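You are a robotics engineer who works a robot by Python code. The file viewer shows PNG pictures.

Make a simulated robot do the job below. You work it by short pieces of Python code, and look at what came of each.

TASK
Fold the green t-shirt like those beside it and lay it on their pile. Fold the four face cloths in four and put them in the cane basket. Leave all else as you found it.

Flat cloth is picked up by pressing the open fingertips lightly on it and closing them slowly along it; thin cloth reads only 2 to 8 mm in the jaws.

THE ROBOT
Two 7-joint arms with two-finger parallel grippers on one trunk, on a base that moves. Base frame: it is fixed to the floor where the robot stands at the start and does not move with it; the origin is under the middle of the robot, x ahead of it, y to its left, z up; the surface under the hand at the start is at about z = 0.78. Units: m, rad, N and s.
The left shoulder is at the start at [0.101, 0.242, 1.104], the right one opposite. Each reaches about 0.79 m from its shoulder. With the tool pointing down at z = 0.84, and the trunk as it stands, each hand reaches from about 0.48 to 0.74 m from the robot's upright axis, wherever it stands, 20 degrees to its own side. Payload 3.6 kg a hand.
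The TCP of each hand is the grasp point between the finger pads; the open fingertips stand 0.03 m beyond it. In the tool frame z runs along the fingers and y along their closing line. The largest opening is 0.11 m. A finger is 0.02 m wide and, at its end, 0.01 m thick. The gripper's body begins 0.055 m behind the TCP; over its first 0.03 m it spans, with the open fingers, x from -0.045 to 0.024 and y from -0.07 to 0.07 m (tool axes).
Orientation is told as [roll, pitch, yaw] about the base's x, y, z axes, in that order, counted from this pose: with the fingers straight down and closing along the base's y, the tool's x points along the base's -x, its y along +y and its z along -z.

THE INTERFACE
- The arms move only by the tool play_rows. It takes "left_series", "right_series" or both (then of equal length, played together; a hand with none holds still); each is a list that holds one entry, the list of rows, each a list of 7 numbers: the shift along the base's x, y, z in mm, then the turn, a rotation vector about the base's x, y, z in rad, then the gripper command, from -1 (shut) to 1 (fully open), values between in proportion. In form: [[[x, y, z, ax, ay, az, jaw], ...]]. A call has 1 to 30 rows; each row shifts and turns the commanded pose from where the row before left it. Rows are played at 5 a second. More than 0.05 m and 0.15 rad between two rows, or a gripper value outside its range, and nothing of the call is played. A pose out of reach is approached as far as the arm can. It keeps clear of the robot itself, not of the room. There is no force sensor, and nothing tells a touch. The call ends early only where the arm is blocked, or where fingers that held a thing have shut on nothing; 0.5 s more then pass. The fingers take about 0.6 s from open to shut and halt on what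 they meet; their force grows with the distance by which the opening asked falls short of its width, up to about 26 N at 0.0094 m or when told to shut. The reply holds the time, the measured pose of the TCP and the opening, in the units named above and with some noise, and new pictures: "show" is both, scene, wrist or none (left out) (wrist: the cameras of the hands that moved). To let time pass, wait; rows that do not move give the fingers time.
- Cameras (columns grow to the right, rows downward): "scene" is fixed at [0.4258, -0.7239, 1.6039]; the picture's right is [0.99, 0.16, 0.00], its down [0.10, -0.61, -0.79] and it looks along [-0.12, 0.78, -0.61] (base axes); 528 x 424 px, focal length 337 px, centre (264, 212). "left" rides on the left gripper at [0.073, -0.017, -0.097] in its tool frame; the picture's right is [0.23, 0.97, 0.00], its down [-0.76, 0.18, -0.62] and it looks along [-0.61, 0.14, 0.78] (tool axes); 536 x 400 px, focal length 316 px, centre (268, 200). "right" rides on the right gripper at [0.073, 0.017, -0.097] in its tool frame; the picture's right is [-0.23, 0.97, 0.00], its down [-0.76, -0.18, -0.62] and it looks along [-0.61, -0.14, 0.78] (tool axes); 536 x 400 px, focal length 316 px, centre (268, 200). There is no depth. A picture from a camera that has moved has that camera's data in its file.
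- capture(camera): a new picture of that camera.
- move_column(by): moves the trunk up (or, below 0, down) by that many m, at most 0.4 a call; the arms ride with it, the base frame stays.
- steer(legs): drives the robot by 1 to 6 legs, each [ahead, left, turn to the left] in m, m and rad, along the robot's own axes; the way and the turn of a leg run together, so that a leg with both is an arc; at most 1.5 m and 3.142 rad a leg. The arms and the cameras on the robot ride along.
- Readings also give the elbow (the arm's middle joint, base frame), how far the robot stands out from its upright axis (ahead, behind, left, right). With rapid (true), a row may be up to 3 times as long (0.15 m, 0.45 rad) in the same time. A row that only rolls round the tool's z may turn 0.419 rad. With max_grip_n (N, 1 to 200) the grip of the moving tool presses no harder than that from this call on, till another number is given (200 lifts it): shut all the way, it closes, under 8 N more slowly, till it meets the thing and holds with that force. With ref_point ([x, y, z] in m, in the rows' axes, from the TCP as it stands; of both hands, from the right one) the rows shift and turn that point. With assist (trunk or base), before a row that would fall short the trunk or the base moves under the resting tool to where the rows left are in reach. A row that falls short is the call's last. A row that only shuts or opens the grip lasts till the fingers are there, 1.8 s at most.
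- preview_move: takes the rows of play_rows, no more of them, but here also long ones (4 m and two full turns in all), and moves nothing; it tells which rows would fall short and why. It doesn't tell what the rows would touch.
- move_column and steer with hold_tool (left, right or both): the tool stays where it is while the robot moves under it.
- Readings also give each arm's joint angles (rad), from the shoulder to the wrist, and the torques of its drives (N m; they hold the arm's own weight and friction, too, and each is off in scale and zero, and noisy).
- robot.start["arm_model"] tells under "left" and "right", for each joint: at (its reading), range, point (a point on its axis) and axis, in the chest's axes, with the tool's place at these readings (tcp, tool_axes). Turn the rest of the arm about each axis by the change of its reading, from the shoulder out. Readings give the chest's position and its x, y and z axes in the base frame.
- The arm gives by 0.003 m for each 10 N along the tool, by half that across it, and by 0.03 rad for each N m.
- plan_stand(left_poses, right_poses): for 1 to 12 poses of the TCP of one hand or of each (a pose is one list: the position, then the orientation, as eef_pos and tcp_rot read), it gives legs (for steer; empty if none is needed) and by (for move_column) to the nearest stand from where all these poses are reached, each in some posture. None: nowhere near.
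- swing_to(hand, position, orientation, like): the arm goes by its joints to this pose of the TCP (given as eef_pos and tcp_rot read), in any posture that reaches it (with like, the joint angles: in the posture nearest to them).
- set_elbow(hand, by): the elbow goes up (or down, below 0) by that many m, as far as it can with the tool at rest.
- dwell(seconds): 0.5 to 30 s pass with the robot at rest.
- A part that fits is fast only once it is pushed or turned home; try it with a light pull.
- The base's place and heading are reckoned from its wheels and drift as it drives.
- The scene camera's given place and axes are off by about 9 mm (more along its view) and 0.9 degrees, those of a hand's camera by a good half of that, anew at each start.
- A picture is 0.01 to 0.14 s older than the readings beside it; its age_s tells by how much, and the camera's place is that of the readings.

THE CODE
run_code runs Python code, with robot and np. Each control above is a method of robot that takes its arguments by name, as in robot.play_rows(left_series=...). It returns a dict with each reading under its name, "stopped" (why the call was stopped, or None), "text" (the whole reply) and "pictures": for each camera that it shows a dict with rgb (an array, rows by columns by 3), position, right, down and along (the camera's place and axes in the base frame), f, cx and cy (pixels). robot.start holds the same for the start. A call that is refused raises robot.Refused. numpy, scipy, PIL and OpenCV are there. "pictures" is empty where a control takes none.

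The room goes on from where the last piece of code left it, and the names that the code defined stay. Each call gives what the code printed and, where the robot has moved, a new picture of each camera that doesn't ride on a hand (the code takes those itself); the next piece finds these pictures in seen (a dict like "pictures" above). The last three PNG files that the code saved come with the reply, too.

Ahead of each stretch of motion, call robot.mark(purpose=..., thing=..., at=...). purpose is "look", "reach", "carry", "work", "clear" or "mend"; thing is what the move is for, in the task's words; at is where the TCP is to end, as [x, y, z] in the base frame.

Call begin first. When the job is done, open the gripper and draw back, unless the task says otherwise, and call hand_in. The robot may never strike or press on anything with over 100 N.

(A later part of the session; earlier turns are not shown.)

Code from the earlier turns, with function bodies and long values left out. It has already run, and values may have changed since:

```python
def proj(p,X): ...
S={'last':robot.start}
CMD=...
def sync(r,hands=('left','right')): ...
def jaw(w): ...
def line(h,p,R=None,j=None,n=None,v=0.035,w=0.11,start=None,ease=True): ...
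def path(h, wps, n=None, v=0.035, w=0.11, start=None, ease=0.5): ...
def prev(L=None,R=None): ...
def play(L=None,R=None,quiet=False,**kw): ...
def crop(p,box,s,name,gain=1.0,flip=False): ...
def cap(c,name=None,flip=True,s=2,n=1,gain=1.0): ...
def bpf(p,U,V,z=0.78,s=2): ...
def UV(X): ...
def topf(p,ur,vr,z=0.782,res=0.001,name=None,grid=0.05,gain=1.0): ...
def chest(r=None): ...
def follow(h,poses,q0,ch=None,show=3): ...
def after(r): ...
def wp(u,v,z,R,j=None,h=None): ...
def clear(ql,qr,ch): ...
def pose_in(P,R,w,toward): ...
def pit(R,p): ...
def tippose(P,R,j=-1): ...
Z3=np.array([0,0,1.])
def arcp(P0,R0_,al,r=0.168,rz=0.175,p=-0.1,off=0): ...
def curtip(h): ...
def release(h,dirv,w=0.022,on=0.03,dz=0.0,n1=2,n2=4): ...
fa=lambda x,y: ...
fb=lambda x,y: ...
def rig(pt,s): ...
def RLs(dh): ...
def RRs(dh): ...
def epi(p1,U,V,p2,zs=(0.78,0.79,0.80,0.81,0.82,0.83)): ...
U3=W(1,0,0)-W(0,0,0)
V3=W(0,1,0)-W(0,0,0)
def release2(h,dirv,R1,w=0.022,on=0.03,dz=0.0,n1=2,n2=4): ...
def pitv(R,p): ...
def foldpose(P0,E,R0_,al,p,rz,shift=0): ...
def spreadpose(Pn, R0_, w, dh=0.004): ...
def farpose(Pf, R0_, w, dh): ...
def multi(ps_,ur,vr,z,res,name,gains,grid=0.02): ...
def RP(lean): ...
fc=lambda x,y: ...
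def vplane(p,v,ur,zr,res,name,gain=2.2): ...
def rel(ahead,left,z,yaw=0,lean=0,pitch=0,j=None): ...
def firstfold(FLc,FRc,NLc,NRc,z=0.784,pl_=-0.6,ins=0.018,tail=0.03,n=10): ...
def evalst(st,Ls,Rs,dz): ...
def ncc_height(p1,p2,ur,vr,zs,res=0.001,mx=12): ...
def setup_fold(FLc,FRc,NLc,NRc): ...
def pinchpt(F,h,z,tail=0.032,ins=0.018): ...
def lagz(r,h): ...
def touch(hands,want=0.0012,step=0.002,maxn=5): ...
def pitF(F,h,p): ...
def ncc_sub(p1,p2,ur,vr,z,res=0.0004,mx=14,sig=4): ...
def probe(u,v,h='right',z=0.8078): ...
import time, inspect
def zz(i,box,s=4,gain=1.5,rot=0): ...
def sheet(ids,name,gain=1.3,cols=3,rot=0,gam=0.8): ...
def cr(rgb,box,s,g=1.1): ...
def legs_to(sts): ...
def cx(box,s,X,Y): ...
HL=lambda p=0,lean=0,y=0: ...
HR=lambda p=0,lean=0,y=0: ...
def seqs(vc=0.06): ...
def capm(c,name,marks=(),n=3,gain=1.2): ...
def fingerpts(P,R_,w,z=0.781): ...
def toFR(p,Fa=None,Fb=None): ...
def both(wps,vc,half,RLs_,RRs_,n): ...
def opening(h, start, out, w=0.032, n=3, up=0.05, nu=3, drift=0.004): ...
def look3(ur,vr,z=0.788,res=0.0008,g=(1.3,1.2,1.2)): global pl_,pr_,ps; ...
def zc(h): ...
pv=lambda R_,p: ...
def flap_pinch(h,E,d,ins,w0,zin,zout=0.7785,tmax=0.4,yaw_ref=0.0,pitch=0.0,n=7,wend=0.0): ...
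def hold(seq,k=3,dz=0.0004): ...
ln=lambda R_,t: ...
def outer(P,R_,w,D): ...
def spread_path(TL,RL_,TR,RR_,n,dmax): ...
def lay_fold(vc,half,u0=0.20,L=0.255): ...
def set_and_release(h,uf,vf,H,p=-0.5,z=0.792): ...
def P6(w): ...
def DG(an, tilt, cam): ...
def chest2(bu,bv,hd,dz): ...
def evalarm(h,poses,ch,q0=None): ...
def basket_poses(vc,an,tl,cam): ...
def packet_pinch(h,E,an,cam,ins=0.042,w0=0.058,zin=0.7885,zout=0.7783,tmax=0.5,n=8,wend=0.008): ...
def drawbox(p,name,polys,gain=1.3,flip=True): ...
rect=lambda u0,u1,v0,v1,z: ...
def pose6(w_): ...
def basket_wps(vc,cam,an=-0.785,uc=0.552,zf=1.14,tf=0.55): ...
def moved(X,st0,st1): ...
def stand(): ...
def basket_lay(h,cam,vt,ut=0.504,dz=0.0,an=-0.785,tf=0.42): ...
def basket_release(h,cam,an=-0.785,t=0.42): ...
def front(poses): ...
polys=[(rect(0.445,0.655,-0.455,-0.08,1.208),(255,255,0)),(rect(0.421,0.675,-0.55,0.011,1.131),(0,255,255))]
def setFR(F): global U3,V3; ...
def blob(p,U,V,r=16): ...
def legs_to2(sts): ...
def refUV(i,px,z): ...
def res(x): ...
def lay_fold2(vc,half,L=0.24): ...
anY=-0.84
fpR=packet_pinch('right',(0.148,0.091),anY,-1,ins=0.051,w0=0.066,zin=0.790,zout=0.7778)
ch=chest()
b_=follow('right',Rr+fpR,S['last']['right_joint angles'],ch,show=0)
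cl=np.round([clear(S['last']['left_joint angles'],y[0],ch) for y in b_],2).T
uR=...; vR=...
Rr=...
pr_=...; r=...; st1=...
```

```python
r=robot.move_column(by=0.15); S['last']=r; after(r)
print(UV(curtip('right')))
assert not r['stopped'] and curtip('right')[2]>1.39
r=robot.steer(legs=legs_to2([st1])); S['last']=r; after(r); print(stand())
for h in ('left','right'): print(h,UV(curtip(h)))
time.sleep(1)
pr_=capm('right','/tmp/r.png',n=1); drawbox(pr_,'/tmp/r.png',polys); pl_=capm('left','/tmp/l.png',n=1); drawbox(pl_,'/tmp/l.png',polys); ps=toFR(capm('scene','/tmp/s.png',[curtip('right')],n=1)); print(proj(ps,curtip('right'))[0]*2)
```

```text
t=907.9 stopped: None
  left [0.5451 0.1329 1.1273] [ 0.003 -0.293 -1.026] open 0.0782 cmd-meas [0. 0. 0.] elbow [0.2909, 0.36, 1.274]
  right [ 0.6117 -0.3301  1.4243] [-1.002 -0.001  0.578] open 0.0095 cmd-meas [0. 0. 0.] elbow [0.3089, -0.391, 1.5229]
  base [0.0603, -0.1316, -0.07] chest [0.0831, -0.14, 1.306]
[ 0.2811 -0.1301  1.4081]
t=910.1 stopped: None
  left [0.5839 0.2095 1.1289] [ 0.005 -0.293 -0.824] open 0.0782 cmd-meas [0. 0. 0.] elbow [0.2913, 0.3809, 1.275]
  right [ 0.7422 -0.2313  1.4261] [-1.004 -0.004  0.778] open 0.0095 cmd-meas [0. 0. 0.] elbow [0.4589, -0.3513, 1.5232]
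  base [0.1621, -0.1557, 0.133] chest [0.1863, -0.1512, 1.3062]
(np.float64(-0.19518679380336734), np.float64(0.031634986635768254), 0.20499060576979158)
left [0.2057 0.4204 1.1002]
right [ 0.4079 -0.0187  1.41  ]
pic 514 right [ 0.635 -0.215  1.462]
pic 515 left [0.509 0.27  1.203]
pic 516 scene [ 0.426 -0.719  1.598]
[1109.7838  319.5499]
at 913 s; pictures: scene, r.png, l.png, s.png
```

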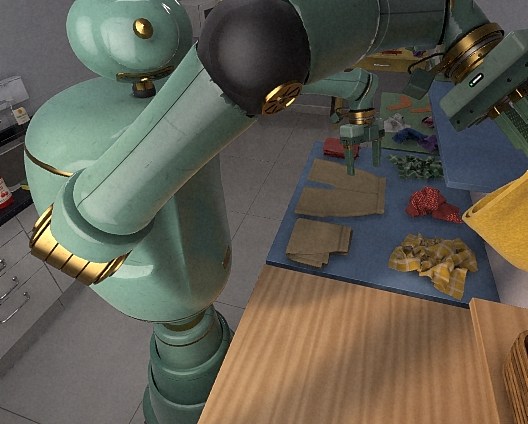

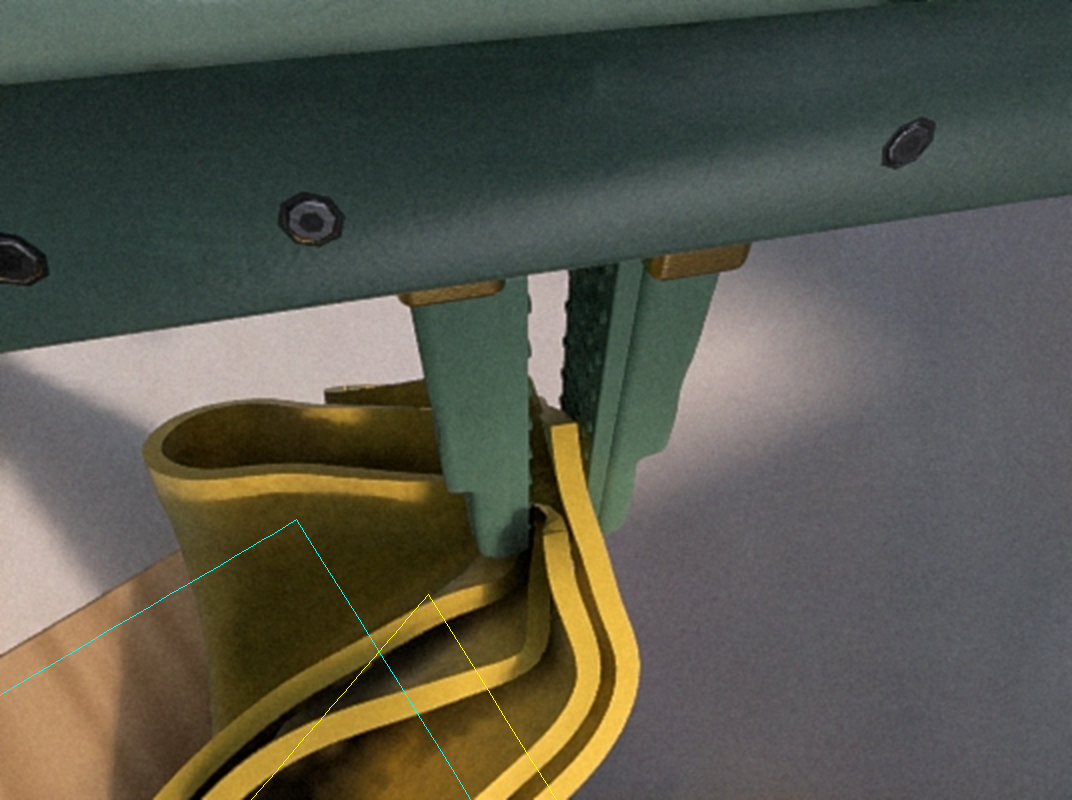

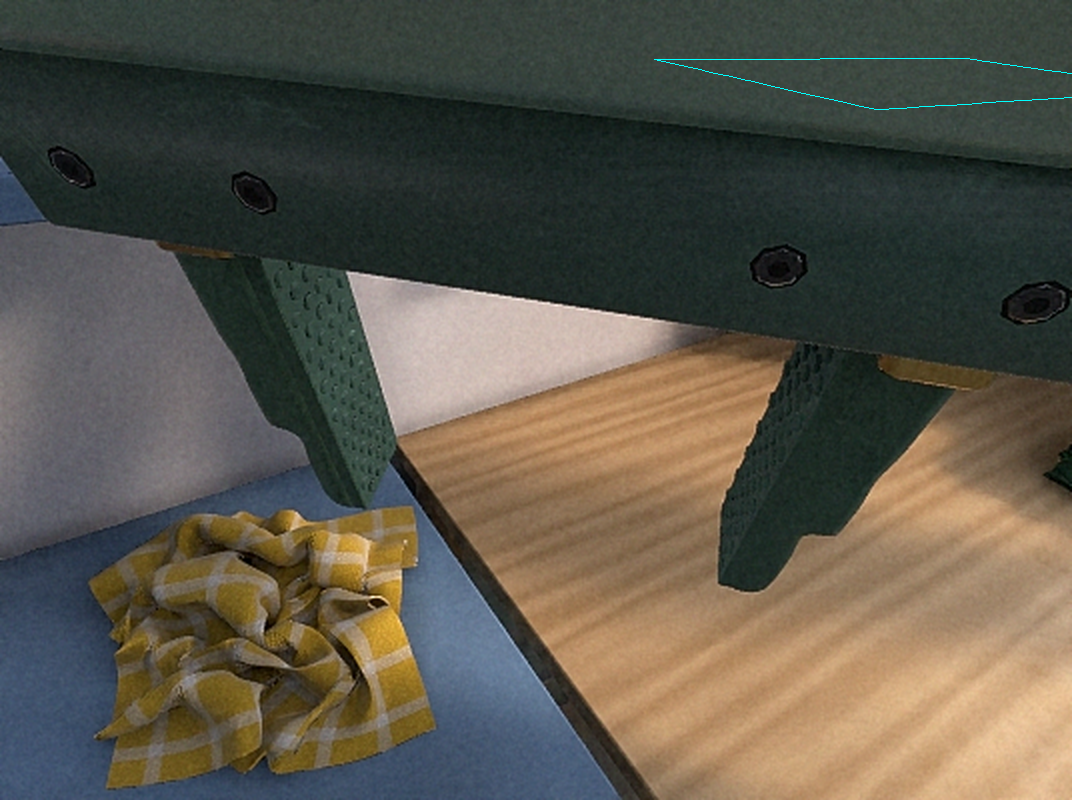

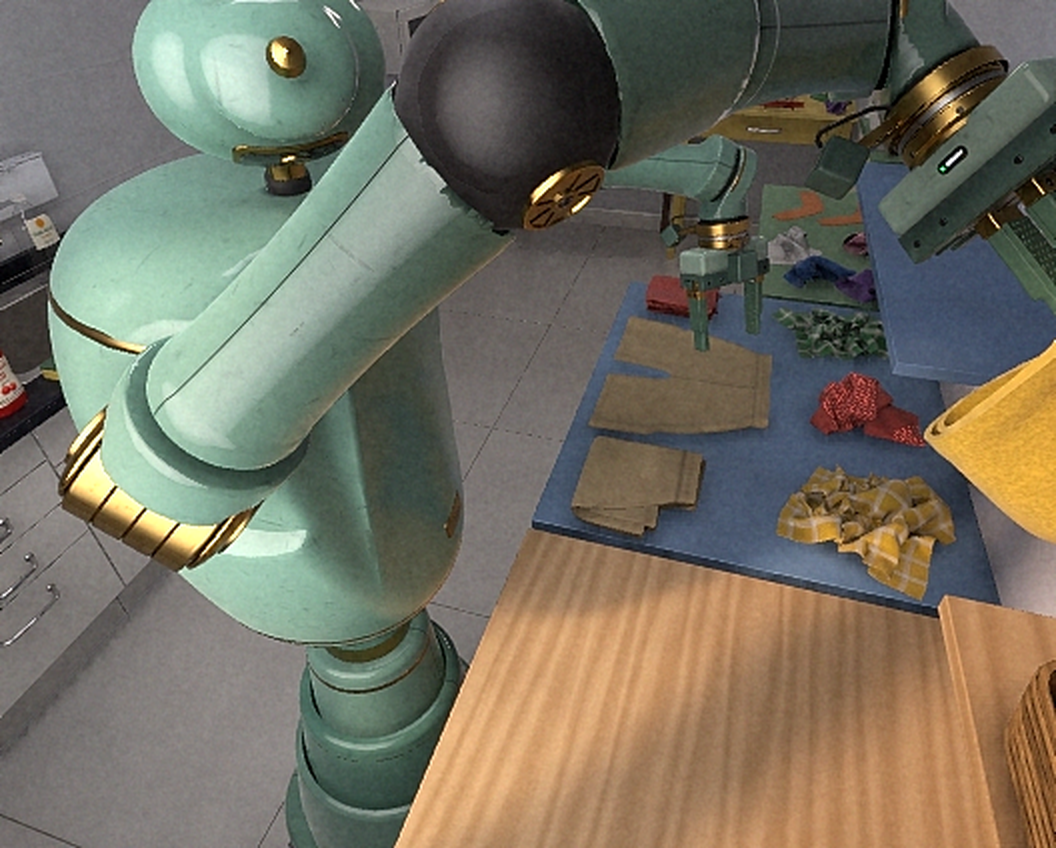

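```python
B=basket_lay('right',-1,-0.138,ut=0.501,dz=0.022,tf=0.42)
B[-1]=wp(0.499,-0.136,1.203,DG(-0.785,0.45,-1),-1)
R1=path('right',B[:1],n=7,ease=0.5)
R2=path('right',B[1:3],n=8,ease=0.6,start=R1[-1]); R3=path('right',B[3:],n=10,ease=0.4,start=R2[-1])
r=prev(None,R1+R2+R3)
if 'every row' in r['text']:
    r=play(None,R1,quiet=True); pr_=capm('right','/tmp/r.png',gain=1.4,n=1); drawbox(pr_,'/tmp/r.png',polys)
    topf(pr_,(0.40,0.70),(-0.30,0.05),z=1.165,res=0.0006,name='/tmp/z1.png',grid=0.02,gain=1.5)
```

```text
every row is in reach
pic 517 right [ 0.731 -0.344  1.448]
at 915 s; pictures: scene, r.png, z1.png
```

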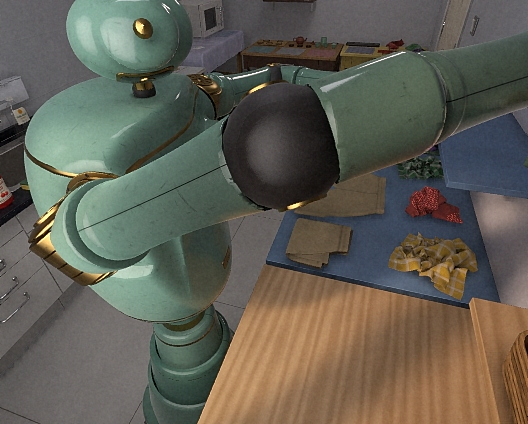

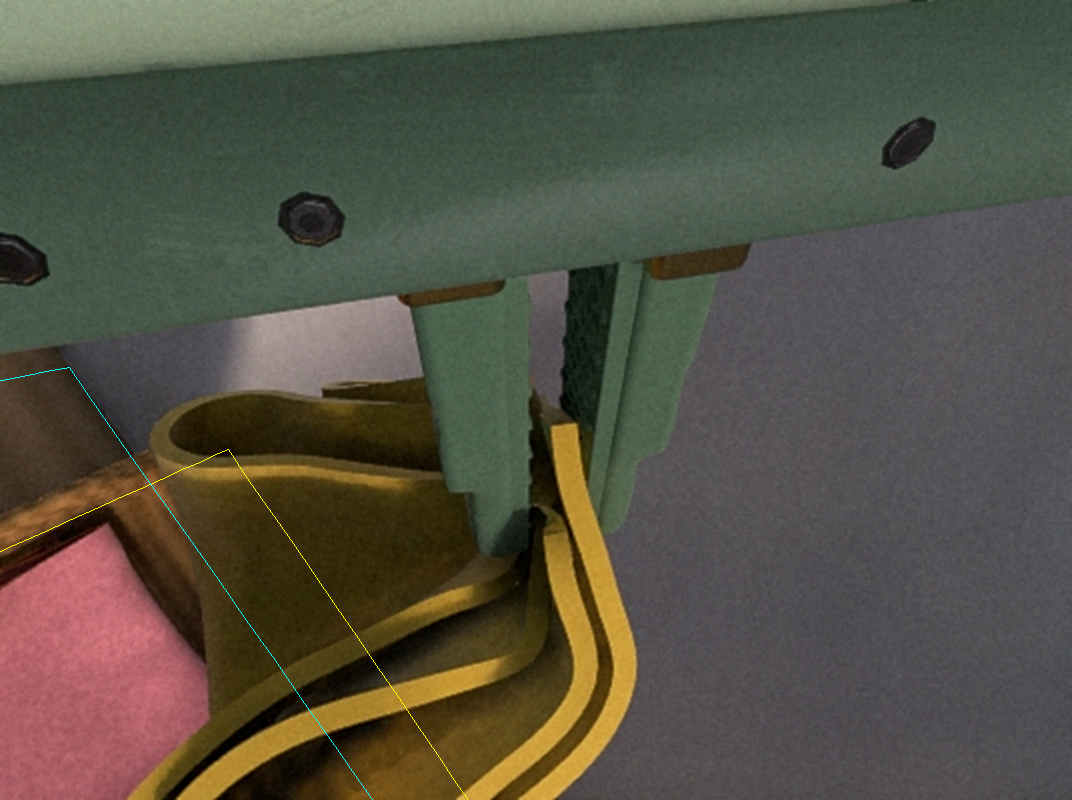

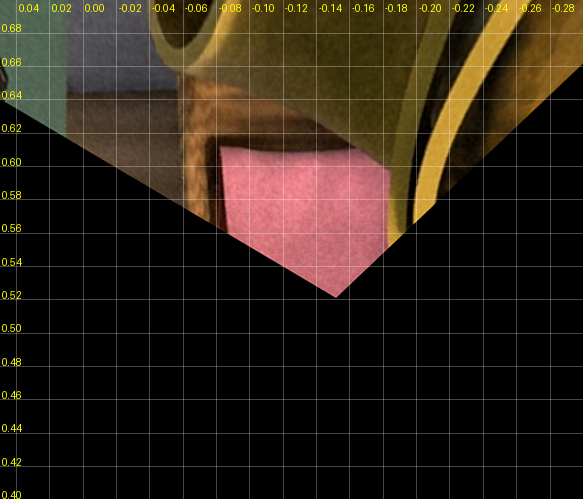

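```python
B=basket_lay('right',-1,-0.133,ut=0.501,dz=0.022,tf=0.42)
B[-1]=wp(0.50,-0.132,1.204,DG(-0.785,0.47,-1),-1)
R2=path('right',B[1:3],n=8,ease=0.6); R3=path('right',B[3:],n=10,ease=0.4,start=R2[-1])
r=prev(None,R2+R3)
if 'every row' in r['text']:
    r=play(None,R2+R3[:4],quiet=True); pr_=capm('right','/tmp/l.png',gain=1.5,n=1)
    r=play(None,R3[4:]); pr_=capm('right','/tmp/r.png',gain=1.5)
```

```text
every row is in reach
pic 518 right [ 0.761 -0.376  1.314]
t=922.4 stopped: None
  left [0.5845 0.2094 1.1287] [ 0.005 -0.293 -0.824] open 0.0782 cmd-meas [-0.6  0.1  0.2] elbow [0.2913, 0.3809, 1.275]
  right [ 0.8355 -0.3589  1.2304] [-0.469 -0.002  0.714] open 0.0092 cmd-meas [-0.7  0.3  0.3] elbow [0.532, -0.4459, 1.3962]
  base [0.1621, -0.1557, 0.133] chest [0.187, -0.1511, 1.3058]
pic 519 right [ 0.749 -0.358  1.306]
at 923 s; pictures: scene, l.png, r.png
```

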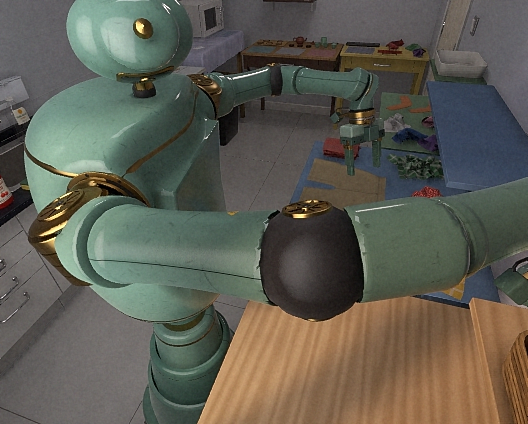

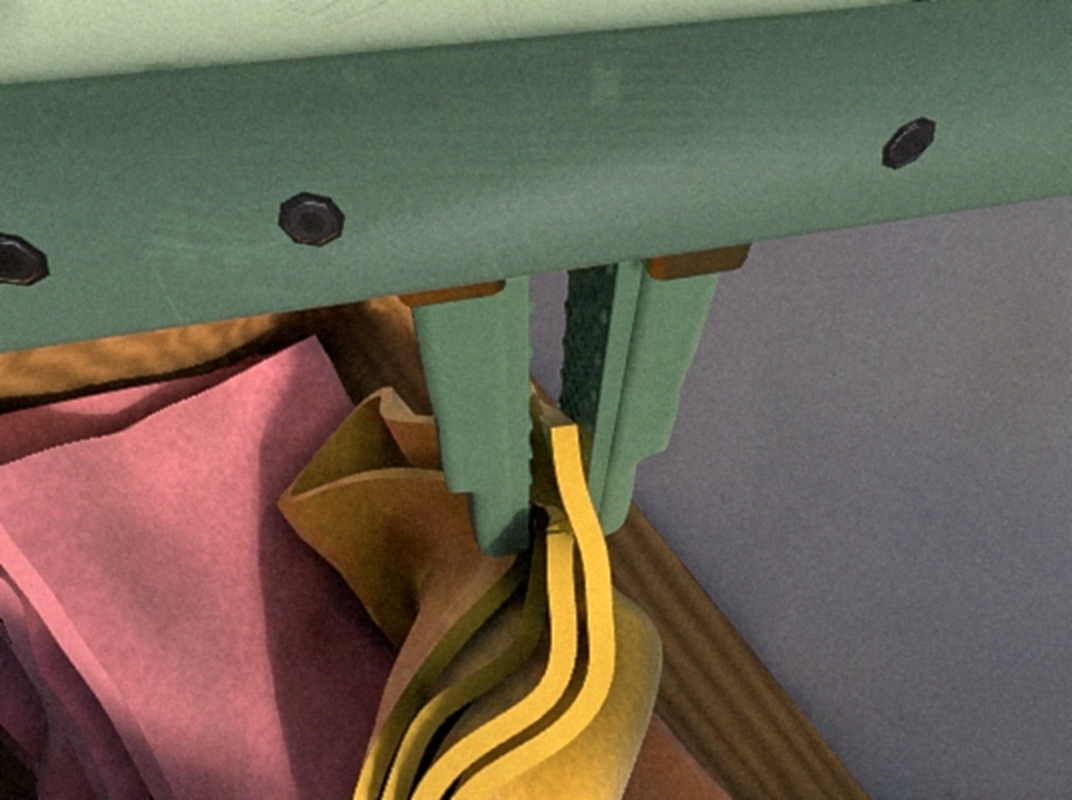

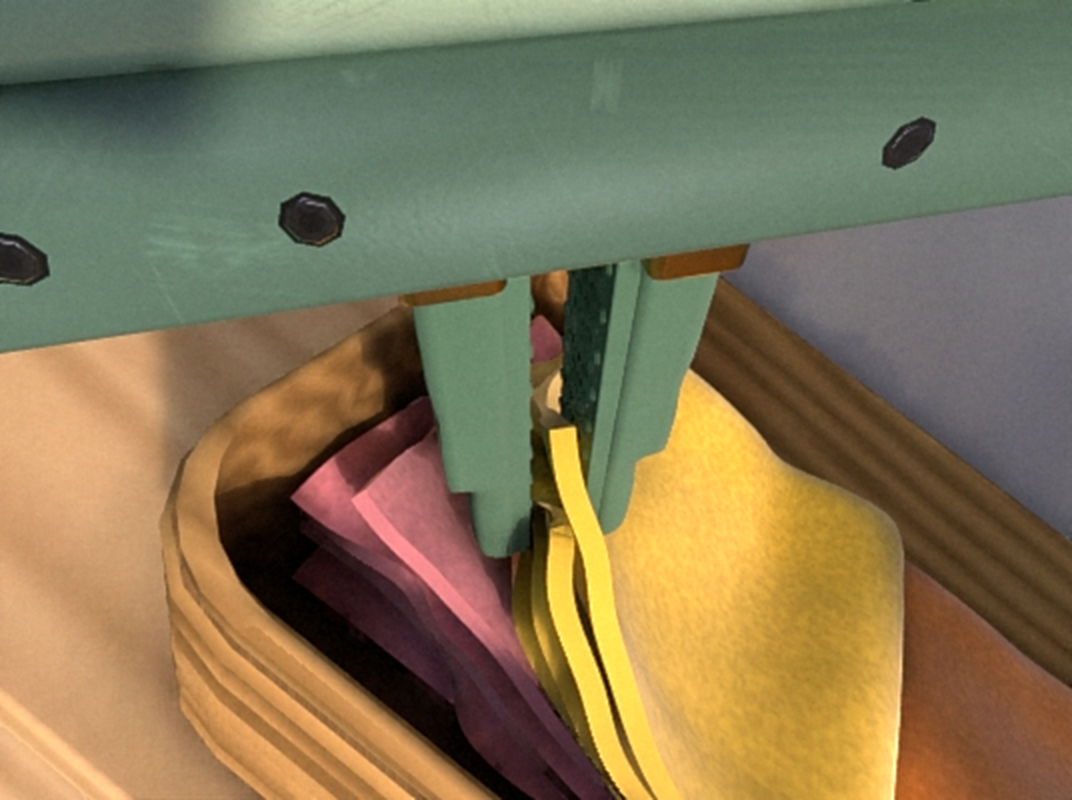

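```python
print(curtip('right'))
```

```text
[ 0.8437 -0.3689  1.204 ]
at 923 s; pictures: none, as the robot has not moved
```

```python
pr_=capm('right','r1.png',gain=1.3)
topf(pr_,(0.40,0.70),(-0.48,-0.0),z=1.19,name='r2.png',gain=1.3,res=0.0006)
pl_=capm('left','l1.png')
print(toFR(curtip('right')) if True else None)
```

```text
pic 520 right [ 0.749 -0.358  1.306]
pic 521 left [0.509 0.27  1.203]
Traceback (most recent call last):
  File "code366", line 4, in <module>
    print(toFR(curtip('right')) if True else None)
          ~~~~^^^^^^^^^^^^^^^^^
  File "code193", line 3, in toFR
    Rz=Rot.from_euler('z',Fb['th']-Fa['th']); q=dict(p)
                                                ~~~~^^^
TypeError: cannot convert dictionary update sequence element #0 to a sequence
at 923 s; pictures: r1.png, r2.png, l1.png
```

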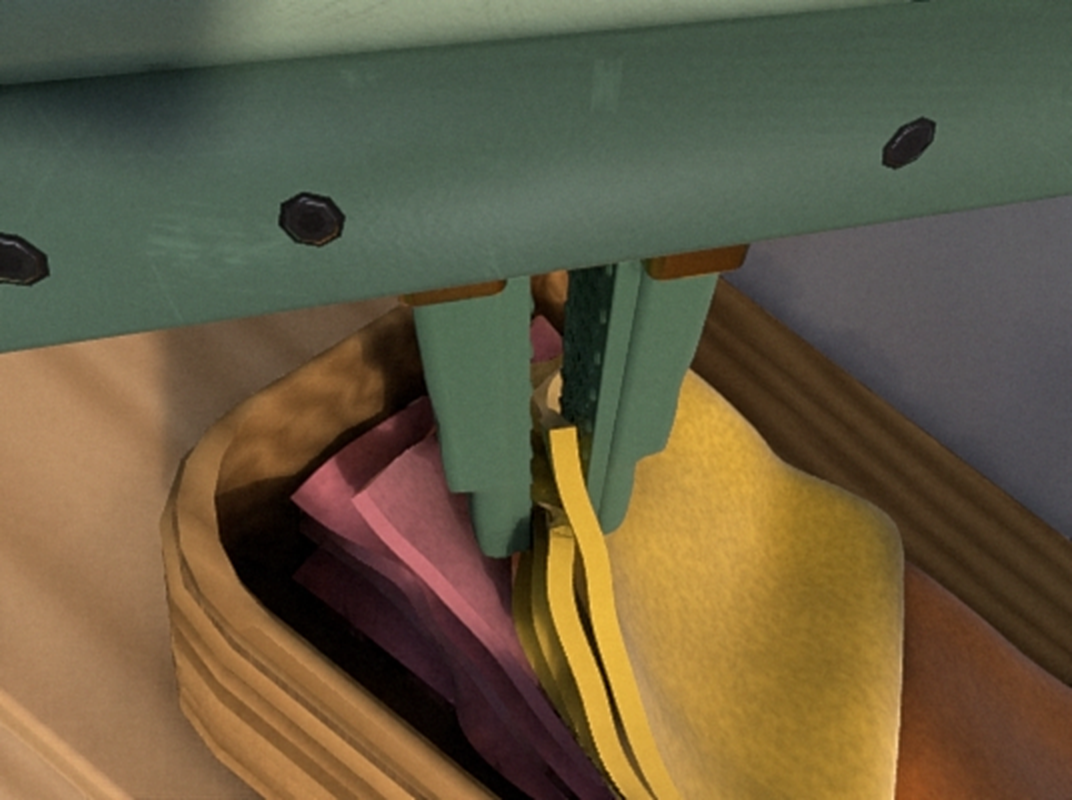

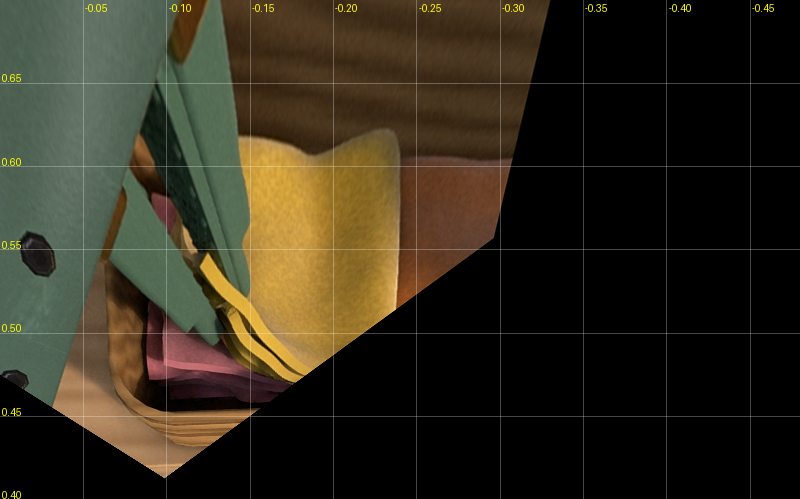

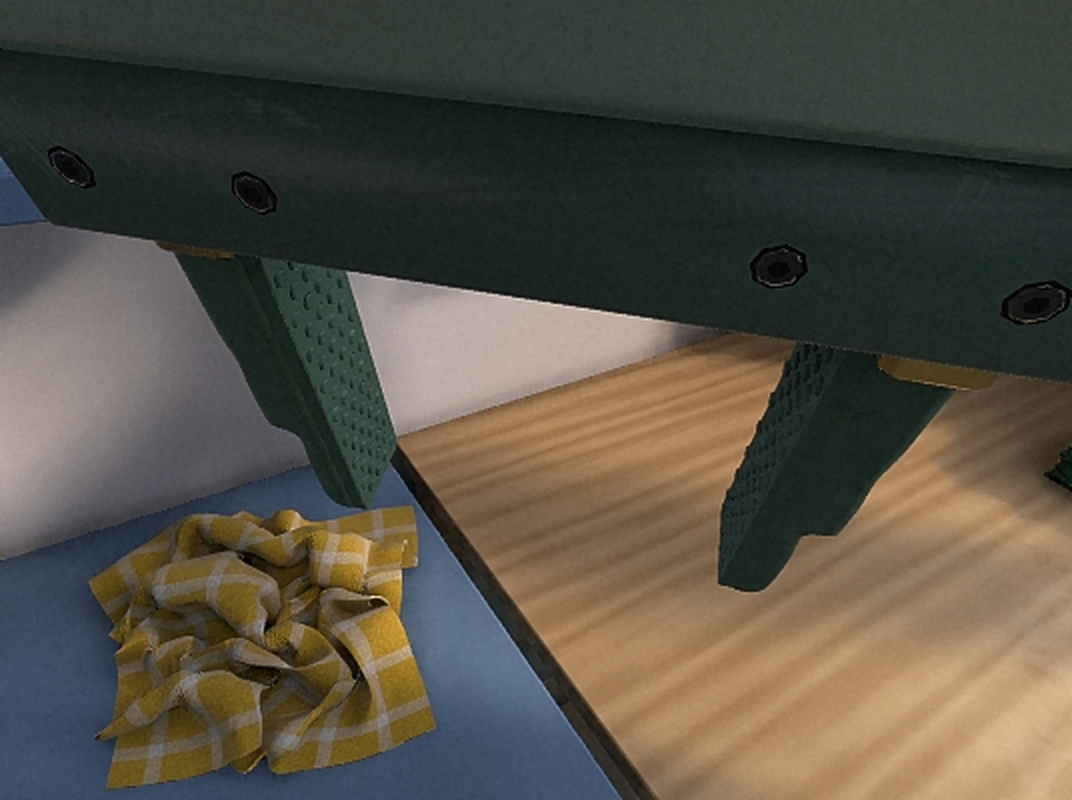

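```python
print(S['last']['robot x, y, heading'], CMD['right']['j'])
an=-0.785
A=U3*np.cos(an)+V3*np.sin(an)
T0=curtip('right')
T1=T0-0.004*U3+0.008*V3
R0=DG(an,0.47,-1); R1=DG(an,0.45,-1)
rowsA=[tippose(T0*0.5+T1*0.5,R0,CMD['right']['j']),tippose(T1,R1,CMD['right']['j'])]
rowsB=[tippose(T1-A*0.002+Z3*0.001,R1,jaw(0.02)),tippose(T1-A*0.005+Z3*0.004,R1,jaw(0.031)),tippose(T1-A*0.008+Z3*0.010,R1,jaw(0.04)),tippose(T1-A*0.013+Z3*0.024,R1,jaw(0.044)),tippose(T1-A*0.02+Z3*0.045,R1,jaw(0.05))]
rowsC=path('right',[wp(0.46,-0.12,1.31,DG(an,0.55,-1),jaw(0.07))],start=rowsB[-1],n=3)
r=prev(None,rowsA+rowsB+rowsC)
print(r['text'][:400] if isinstance(r,dict) else r)
```

```text
[0.1621, -0.1557, 0.133] -1.0
every row is in reach
every row is in reach
at 923 s; pictures: scene
```

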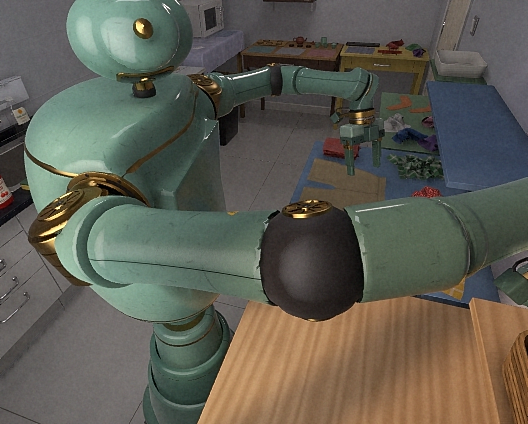

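```python
robot.mark(purpose='carry',thing='yellow face cloth',at=[float(x) for x in rowsA[-1][0]])
r=play(None,rowsA,quiet=True)
robot.mark(purpose='clear',thing='yellow face cloth',at=[float(x) for x in rowsC[-1][0]])
r=play(None,rowsB+rowsC)
pr_=capm('right','r1.png',gain=1.3)
topf(pr_,(0.40,0.70),(-0.48,-0.0),z=1.19,name='r2.png',gain=1.3,res=0.0006)
```

```text
t=925.5 stopped: None
  left [0.5845 0.2094 1.1287] [ 0.005 -0.293 -0.824] open 0.0782 cmd-meas [-0.6  0.1  0.2] elbow [0.2911, 0.381, 1.274]
  right [ 0.7947 -0.3419  1.3354] [-0.548 -0.002  0.712] open 0.0702 cmd-meas [-0.3 -0.3  0.2] elbow [0.504, -0.4461, 1.4581]
  base [0.1621, -0.1557, 0.133] chest [0.1874, -0.151, 1.3053]
pic 522 right [ 0.704 -0.338  1.406]
at 926 s; pictures: scene, r1.png, r2.png
```

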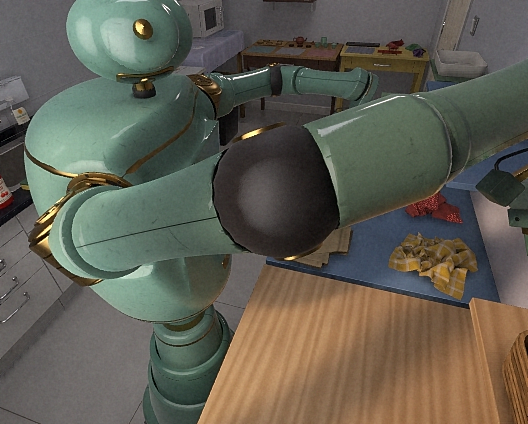

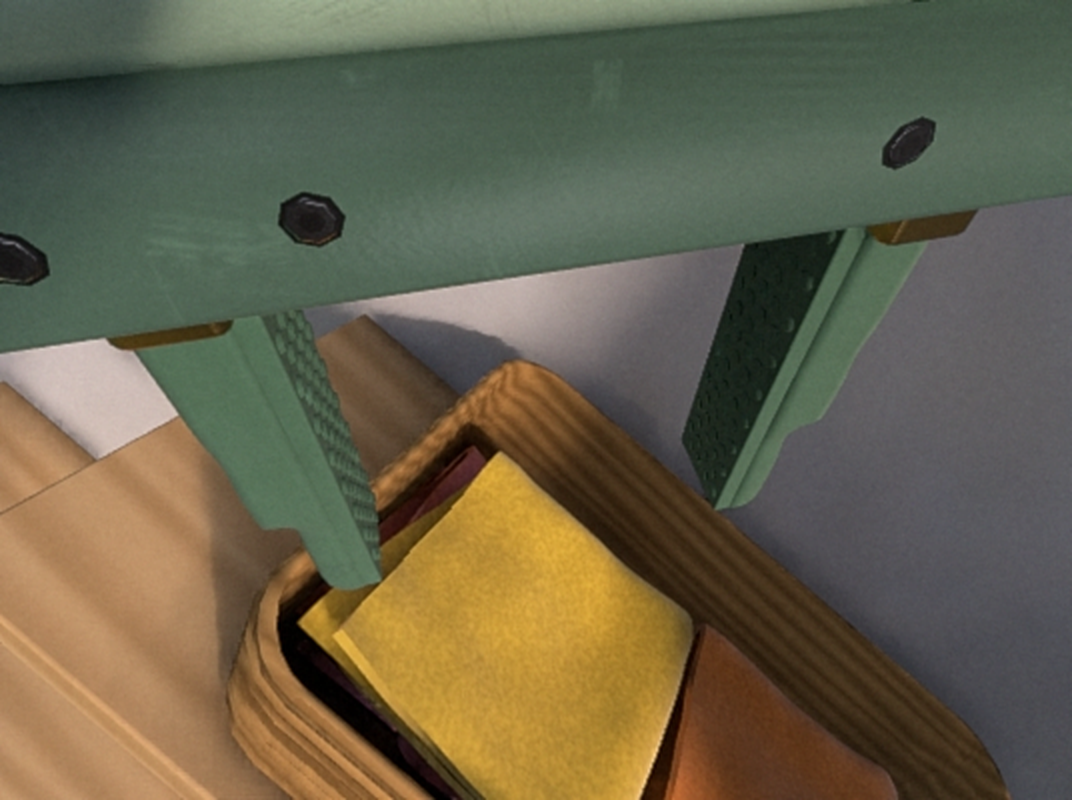

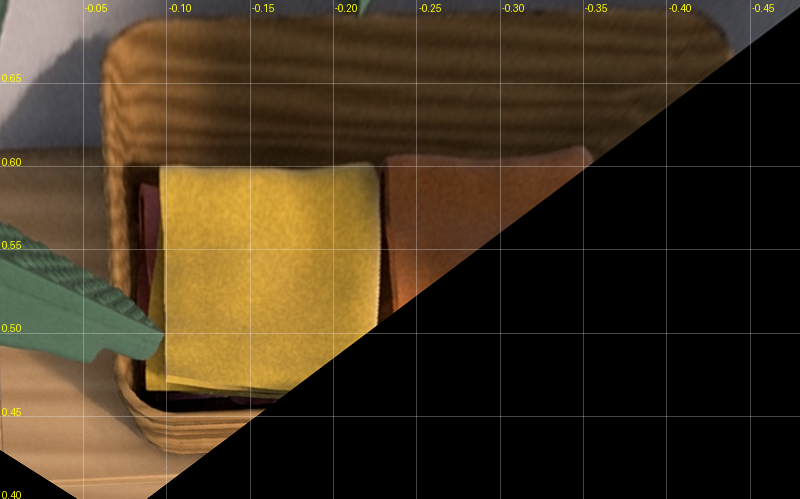

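```python
end=rel(0.50,-0.27,1.30,-0.15,0,-0.35,jaw(0.078))
rowsD=path('right',[end],v=0.03,w=0.10)
r=prev(None,rowsD)
print(len(rowsD), end[0])
if 'every row' in r['text']:
    robot.mark(purpose='clear',thing='cane basket',at=[float(x) for x in end[0]])
    r=play(None,rowsD)
    pr_=capm('right','r1.png',gain=1.3)
    topf(pr_,(0.40,0.70),(-0.50,-0.0),z=1.19,name='r2.png',gain=1.3,res=0.0006)
```

```text
every row is in reach
10 [ 0.6833 -0.3584  1.3282]
t=928.0 stopped: None
  left [0.5845 0.2095 1.1287] [ 0.005 -0.293 -0.824] open 0.0782 cmd-meas [-0.6  0.   0.2] elbow [0.2911, 0.381, 1.274]
  right [ 0.6836 -0.3578  1.3283] [ 0.05  -0.349 -0.023] open 0.0762 cmd-meas [-0.3 -0.6 -0.1] elbow [0.428, -0.5801, 1.463]
  base [0.1621, -0.1557, 0.133] chest [0.1873, -0.151, 1.3053]
pic 523 right [ 0.59  -0.344  1.394]
at 928 s; pictures: scene, r1.png, r2.png
```

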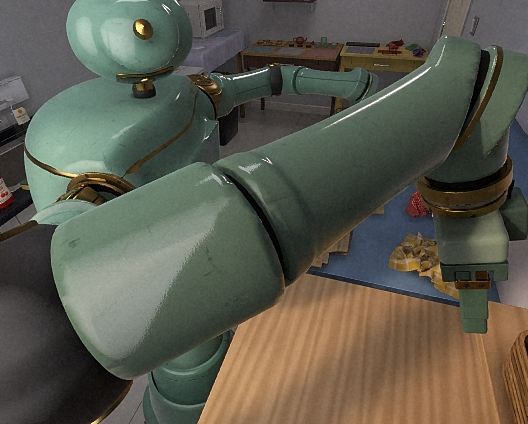

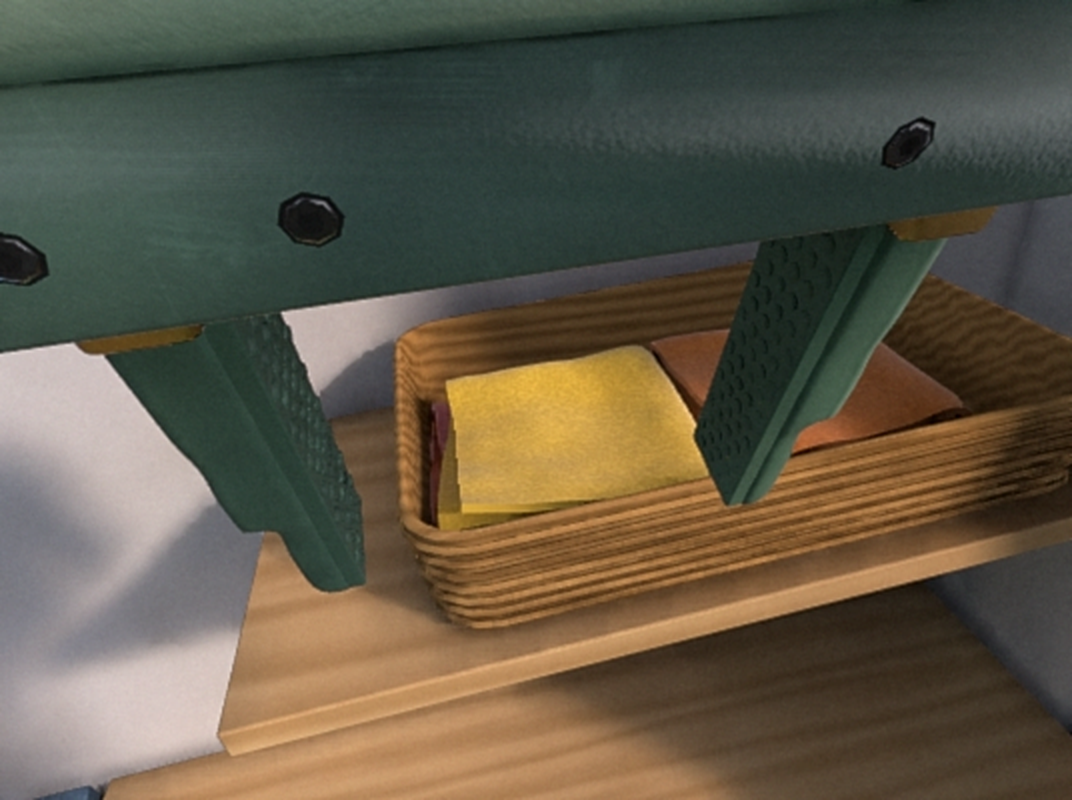

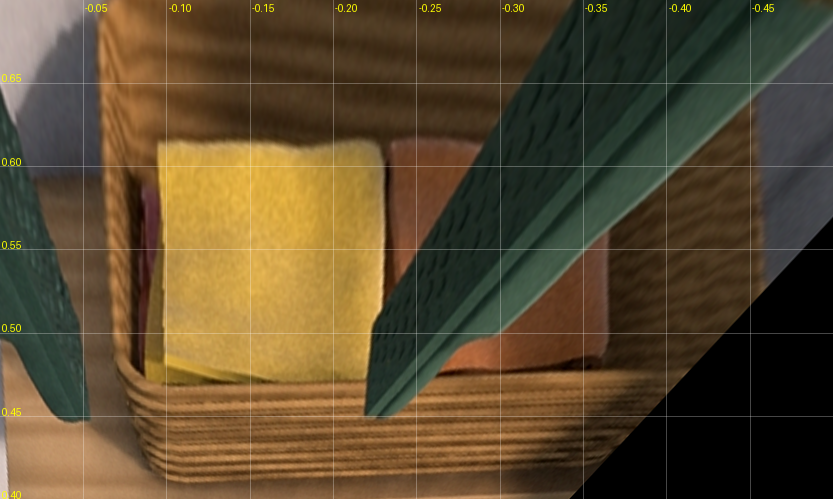

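Request:
hand_in()

```text
Handed in.
```

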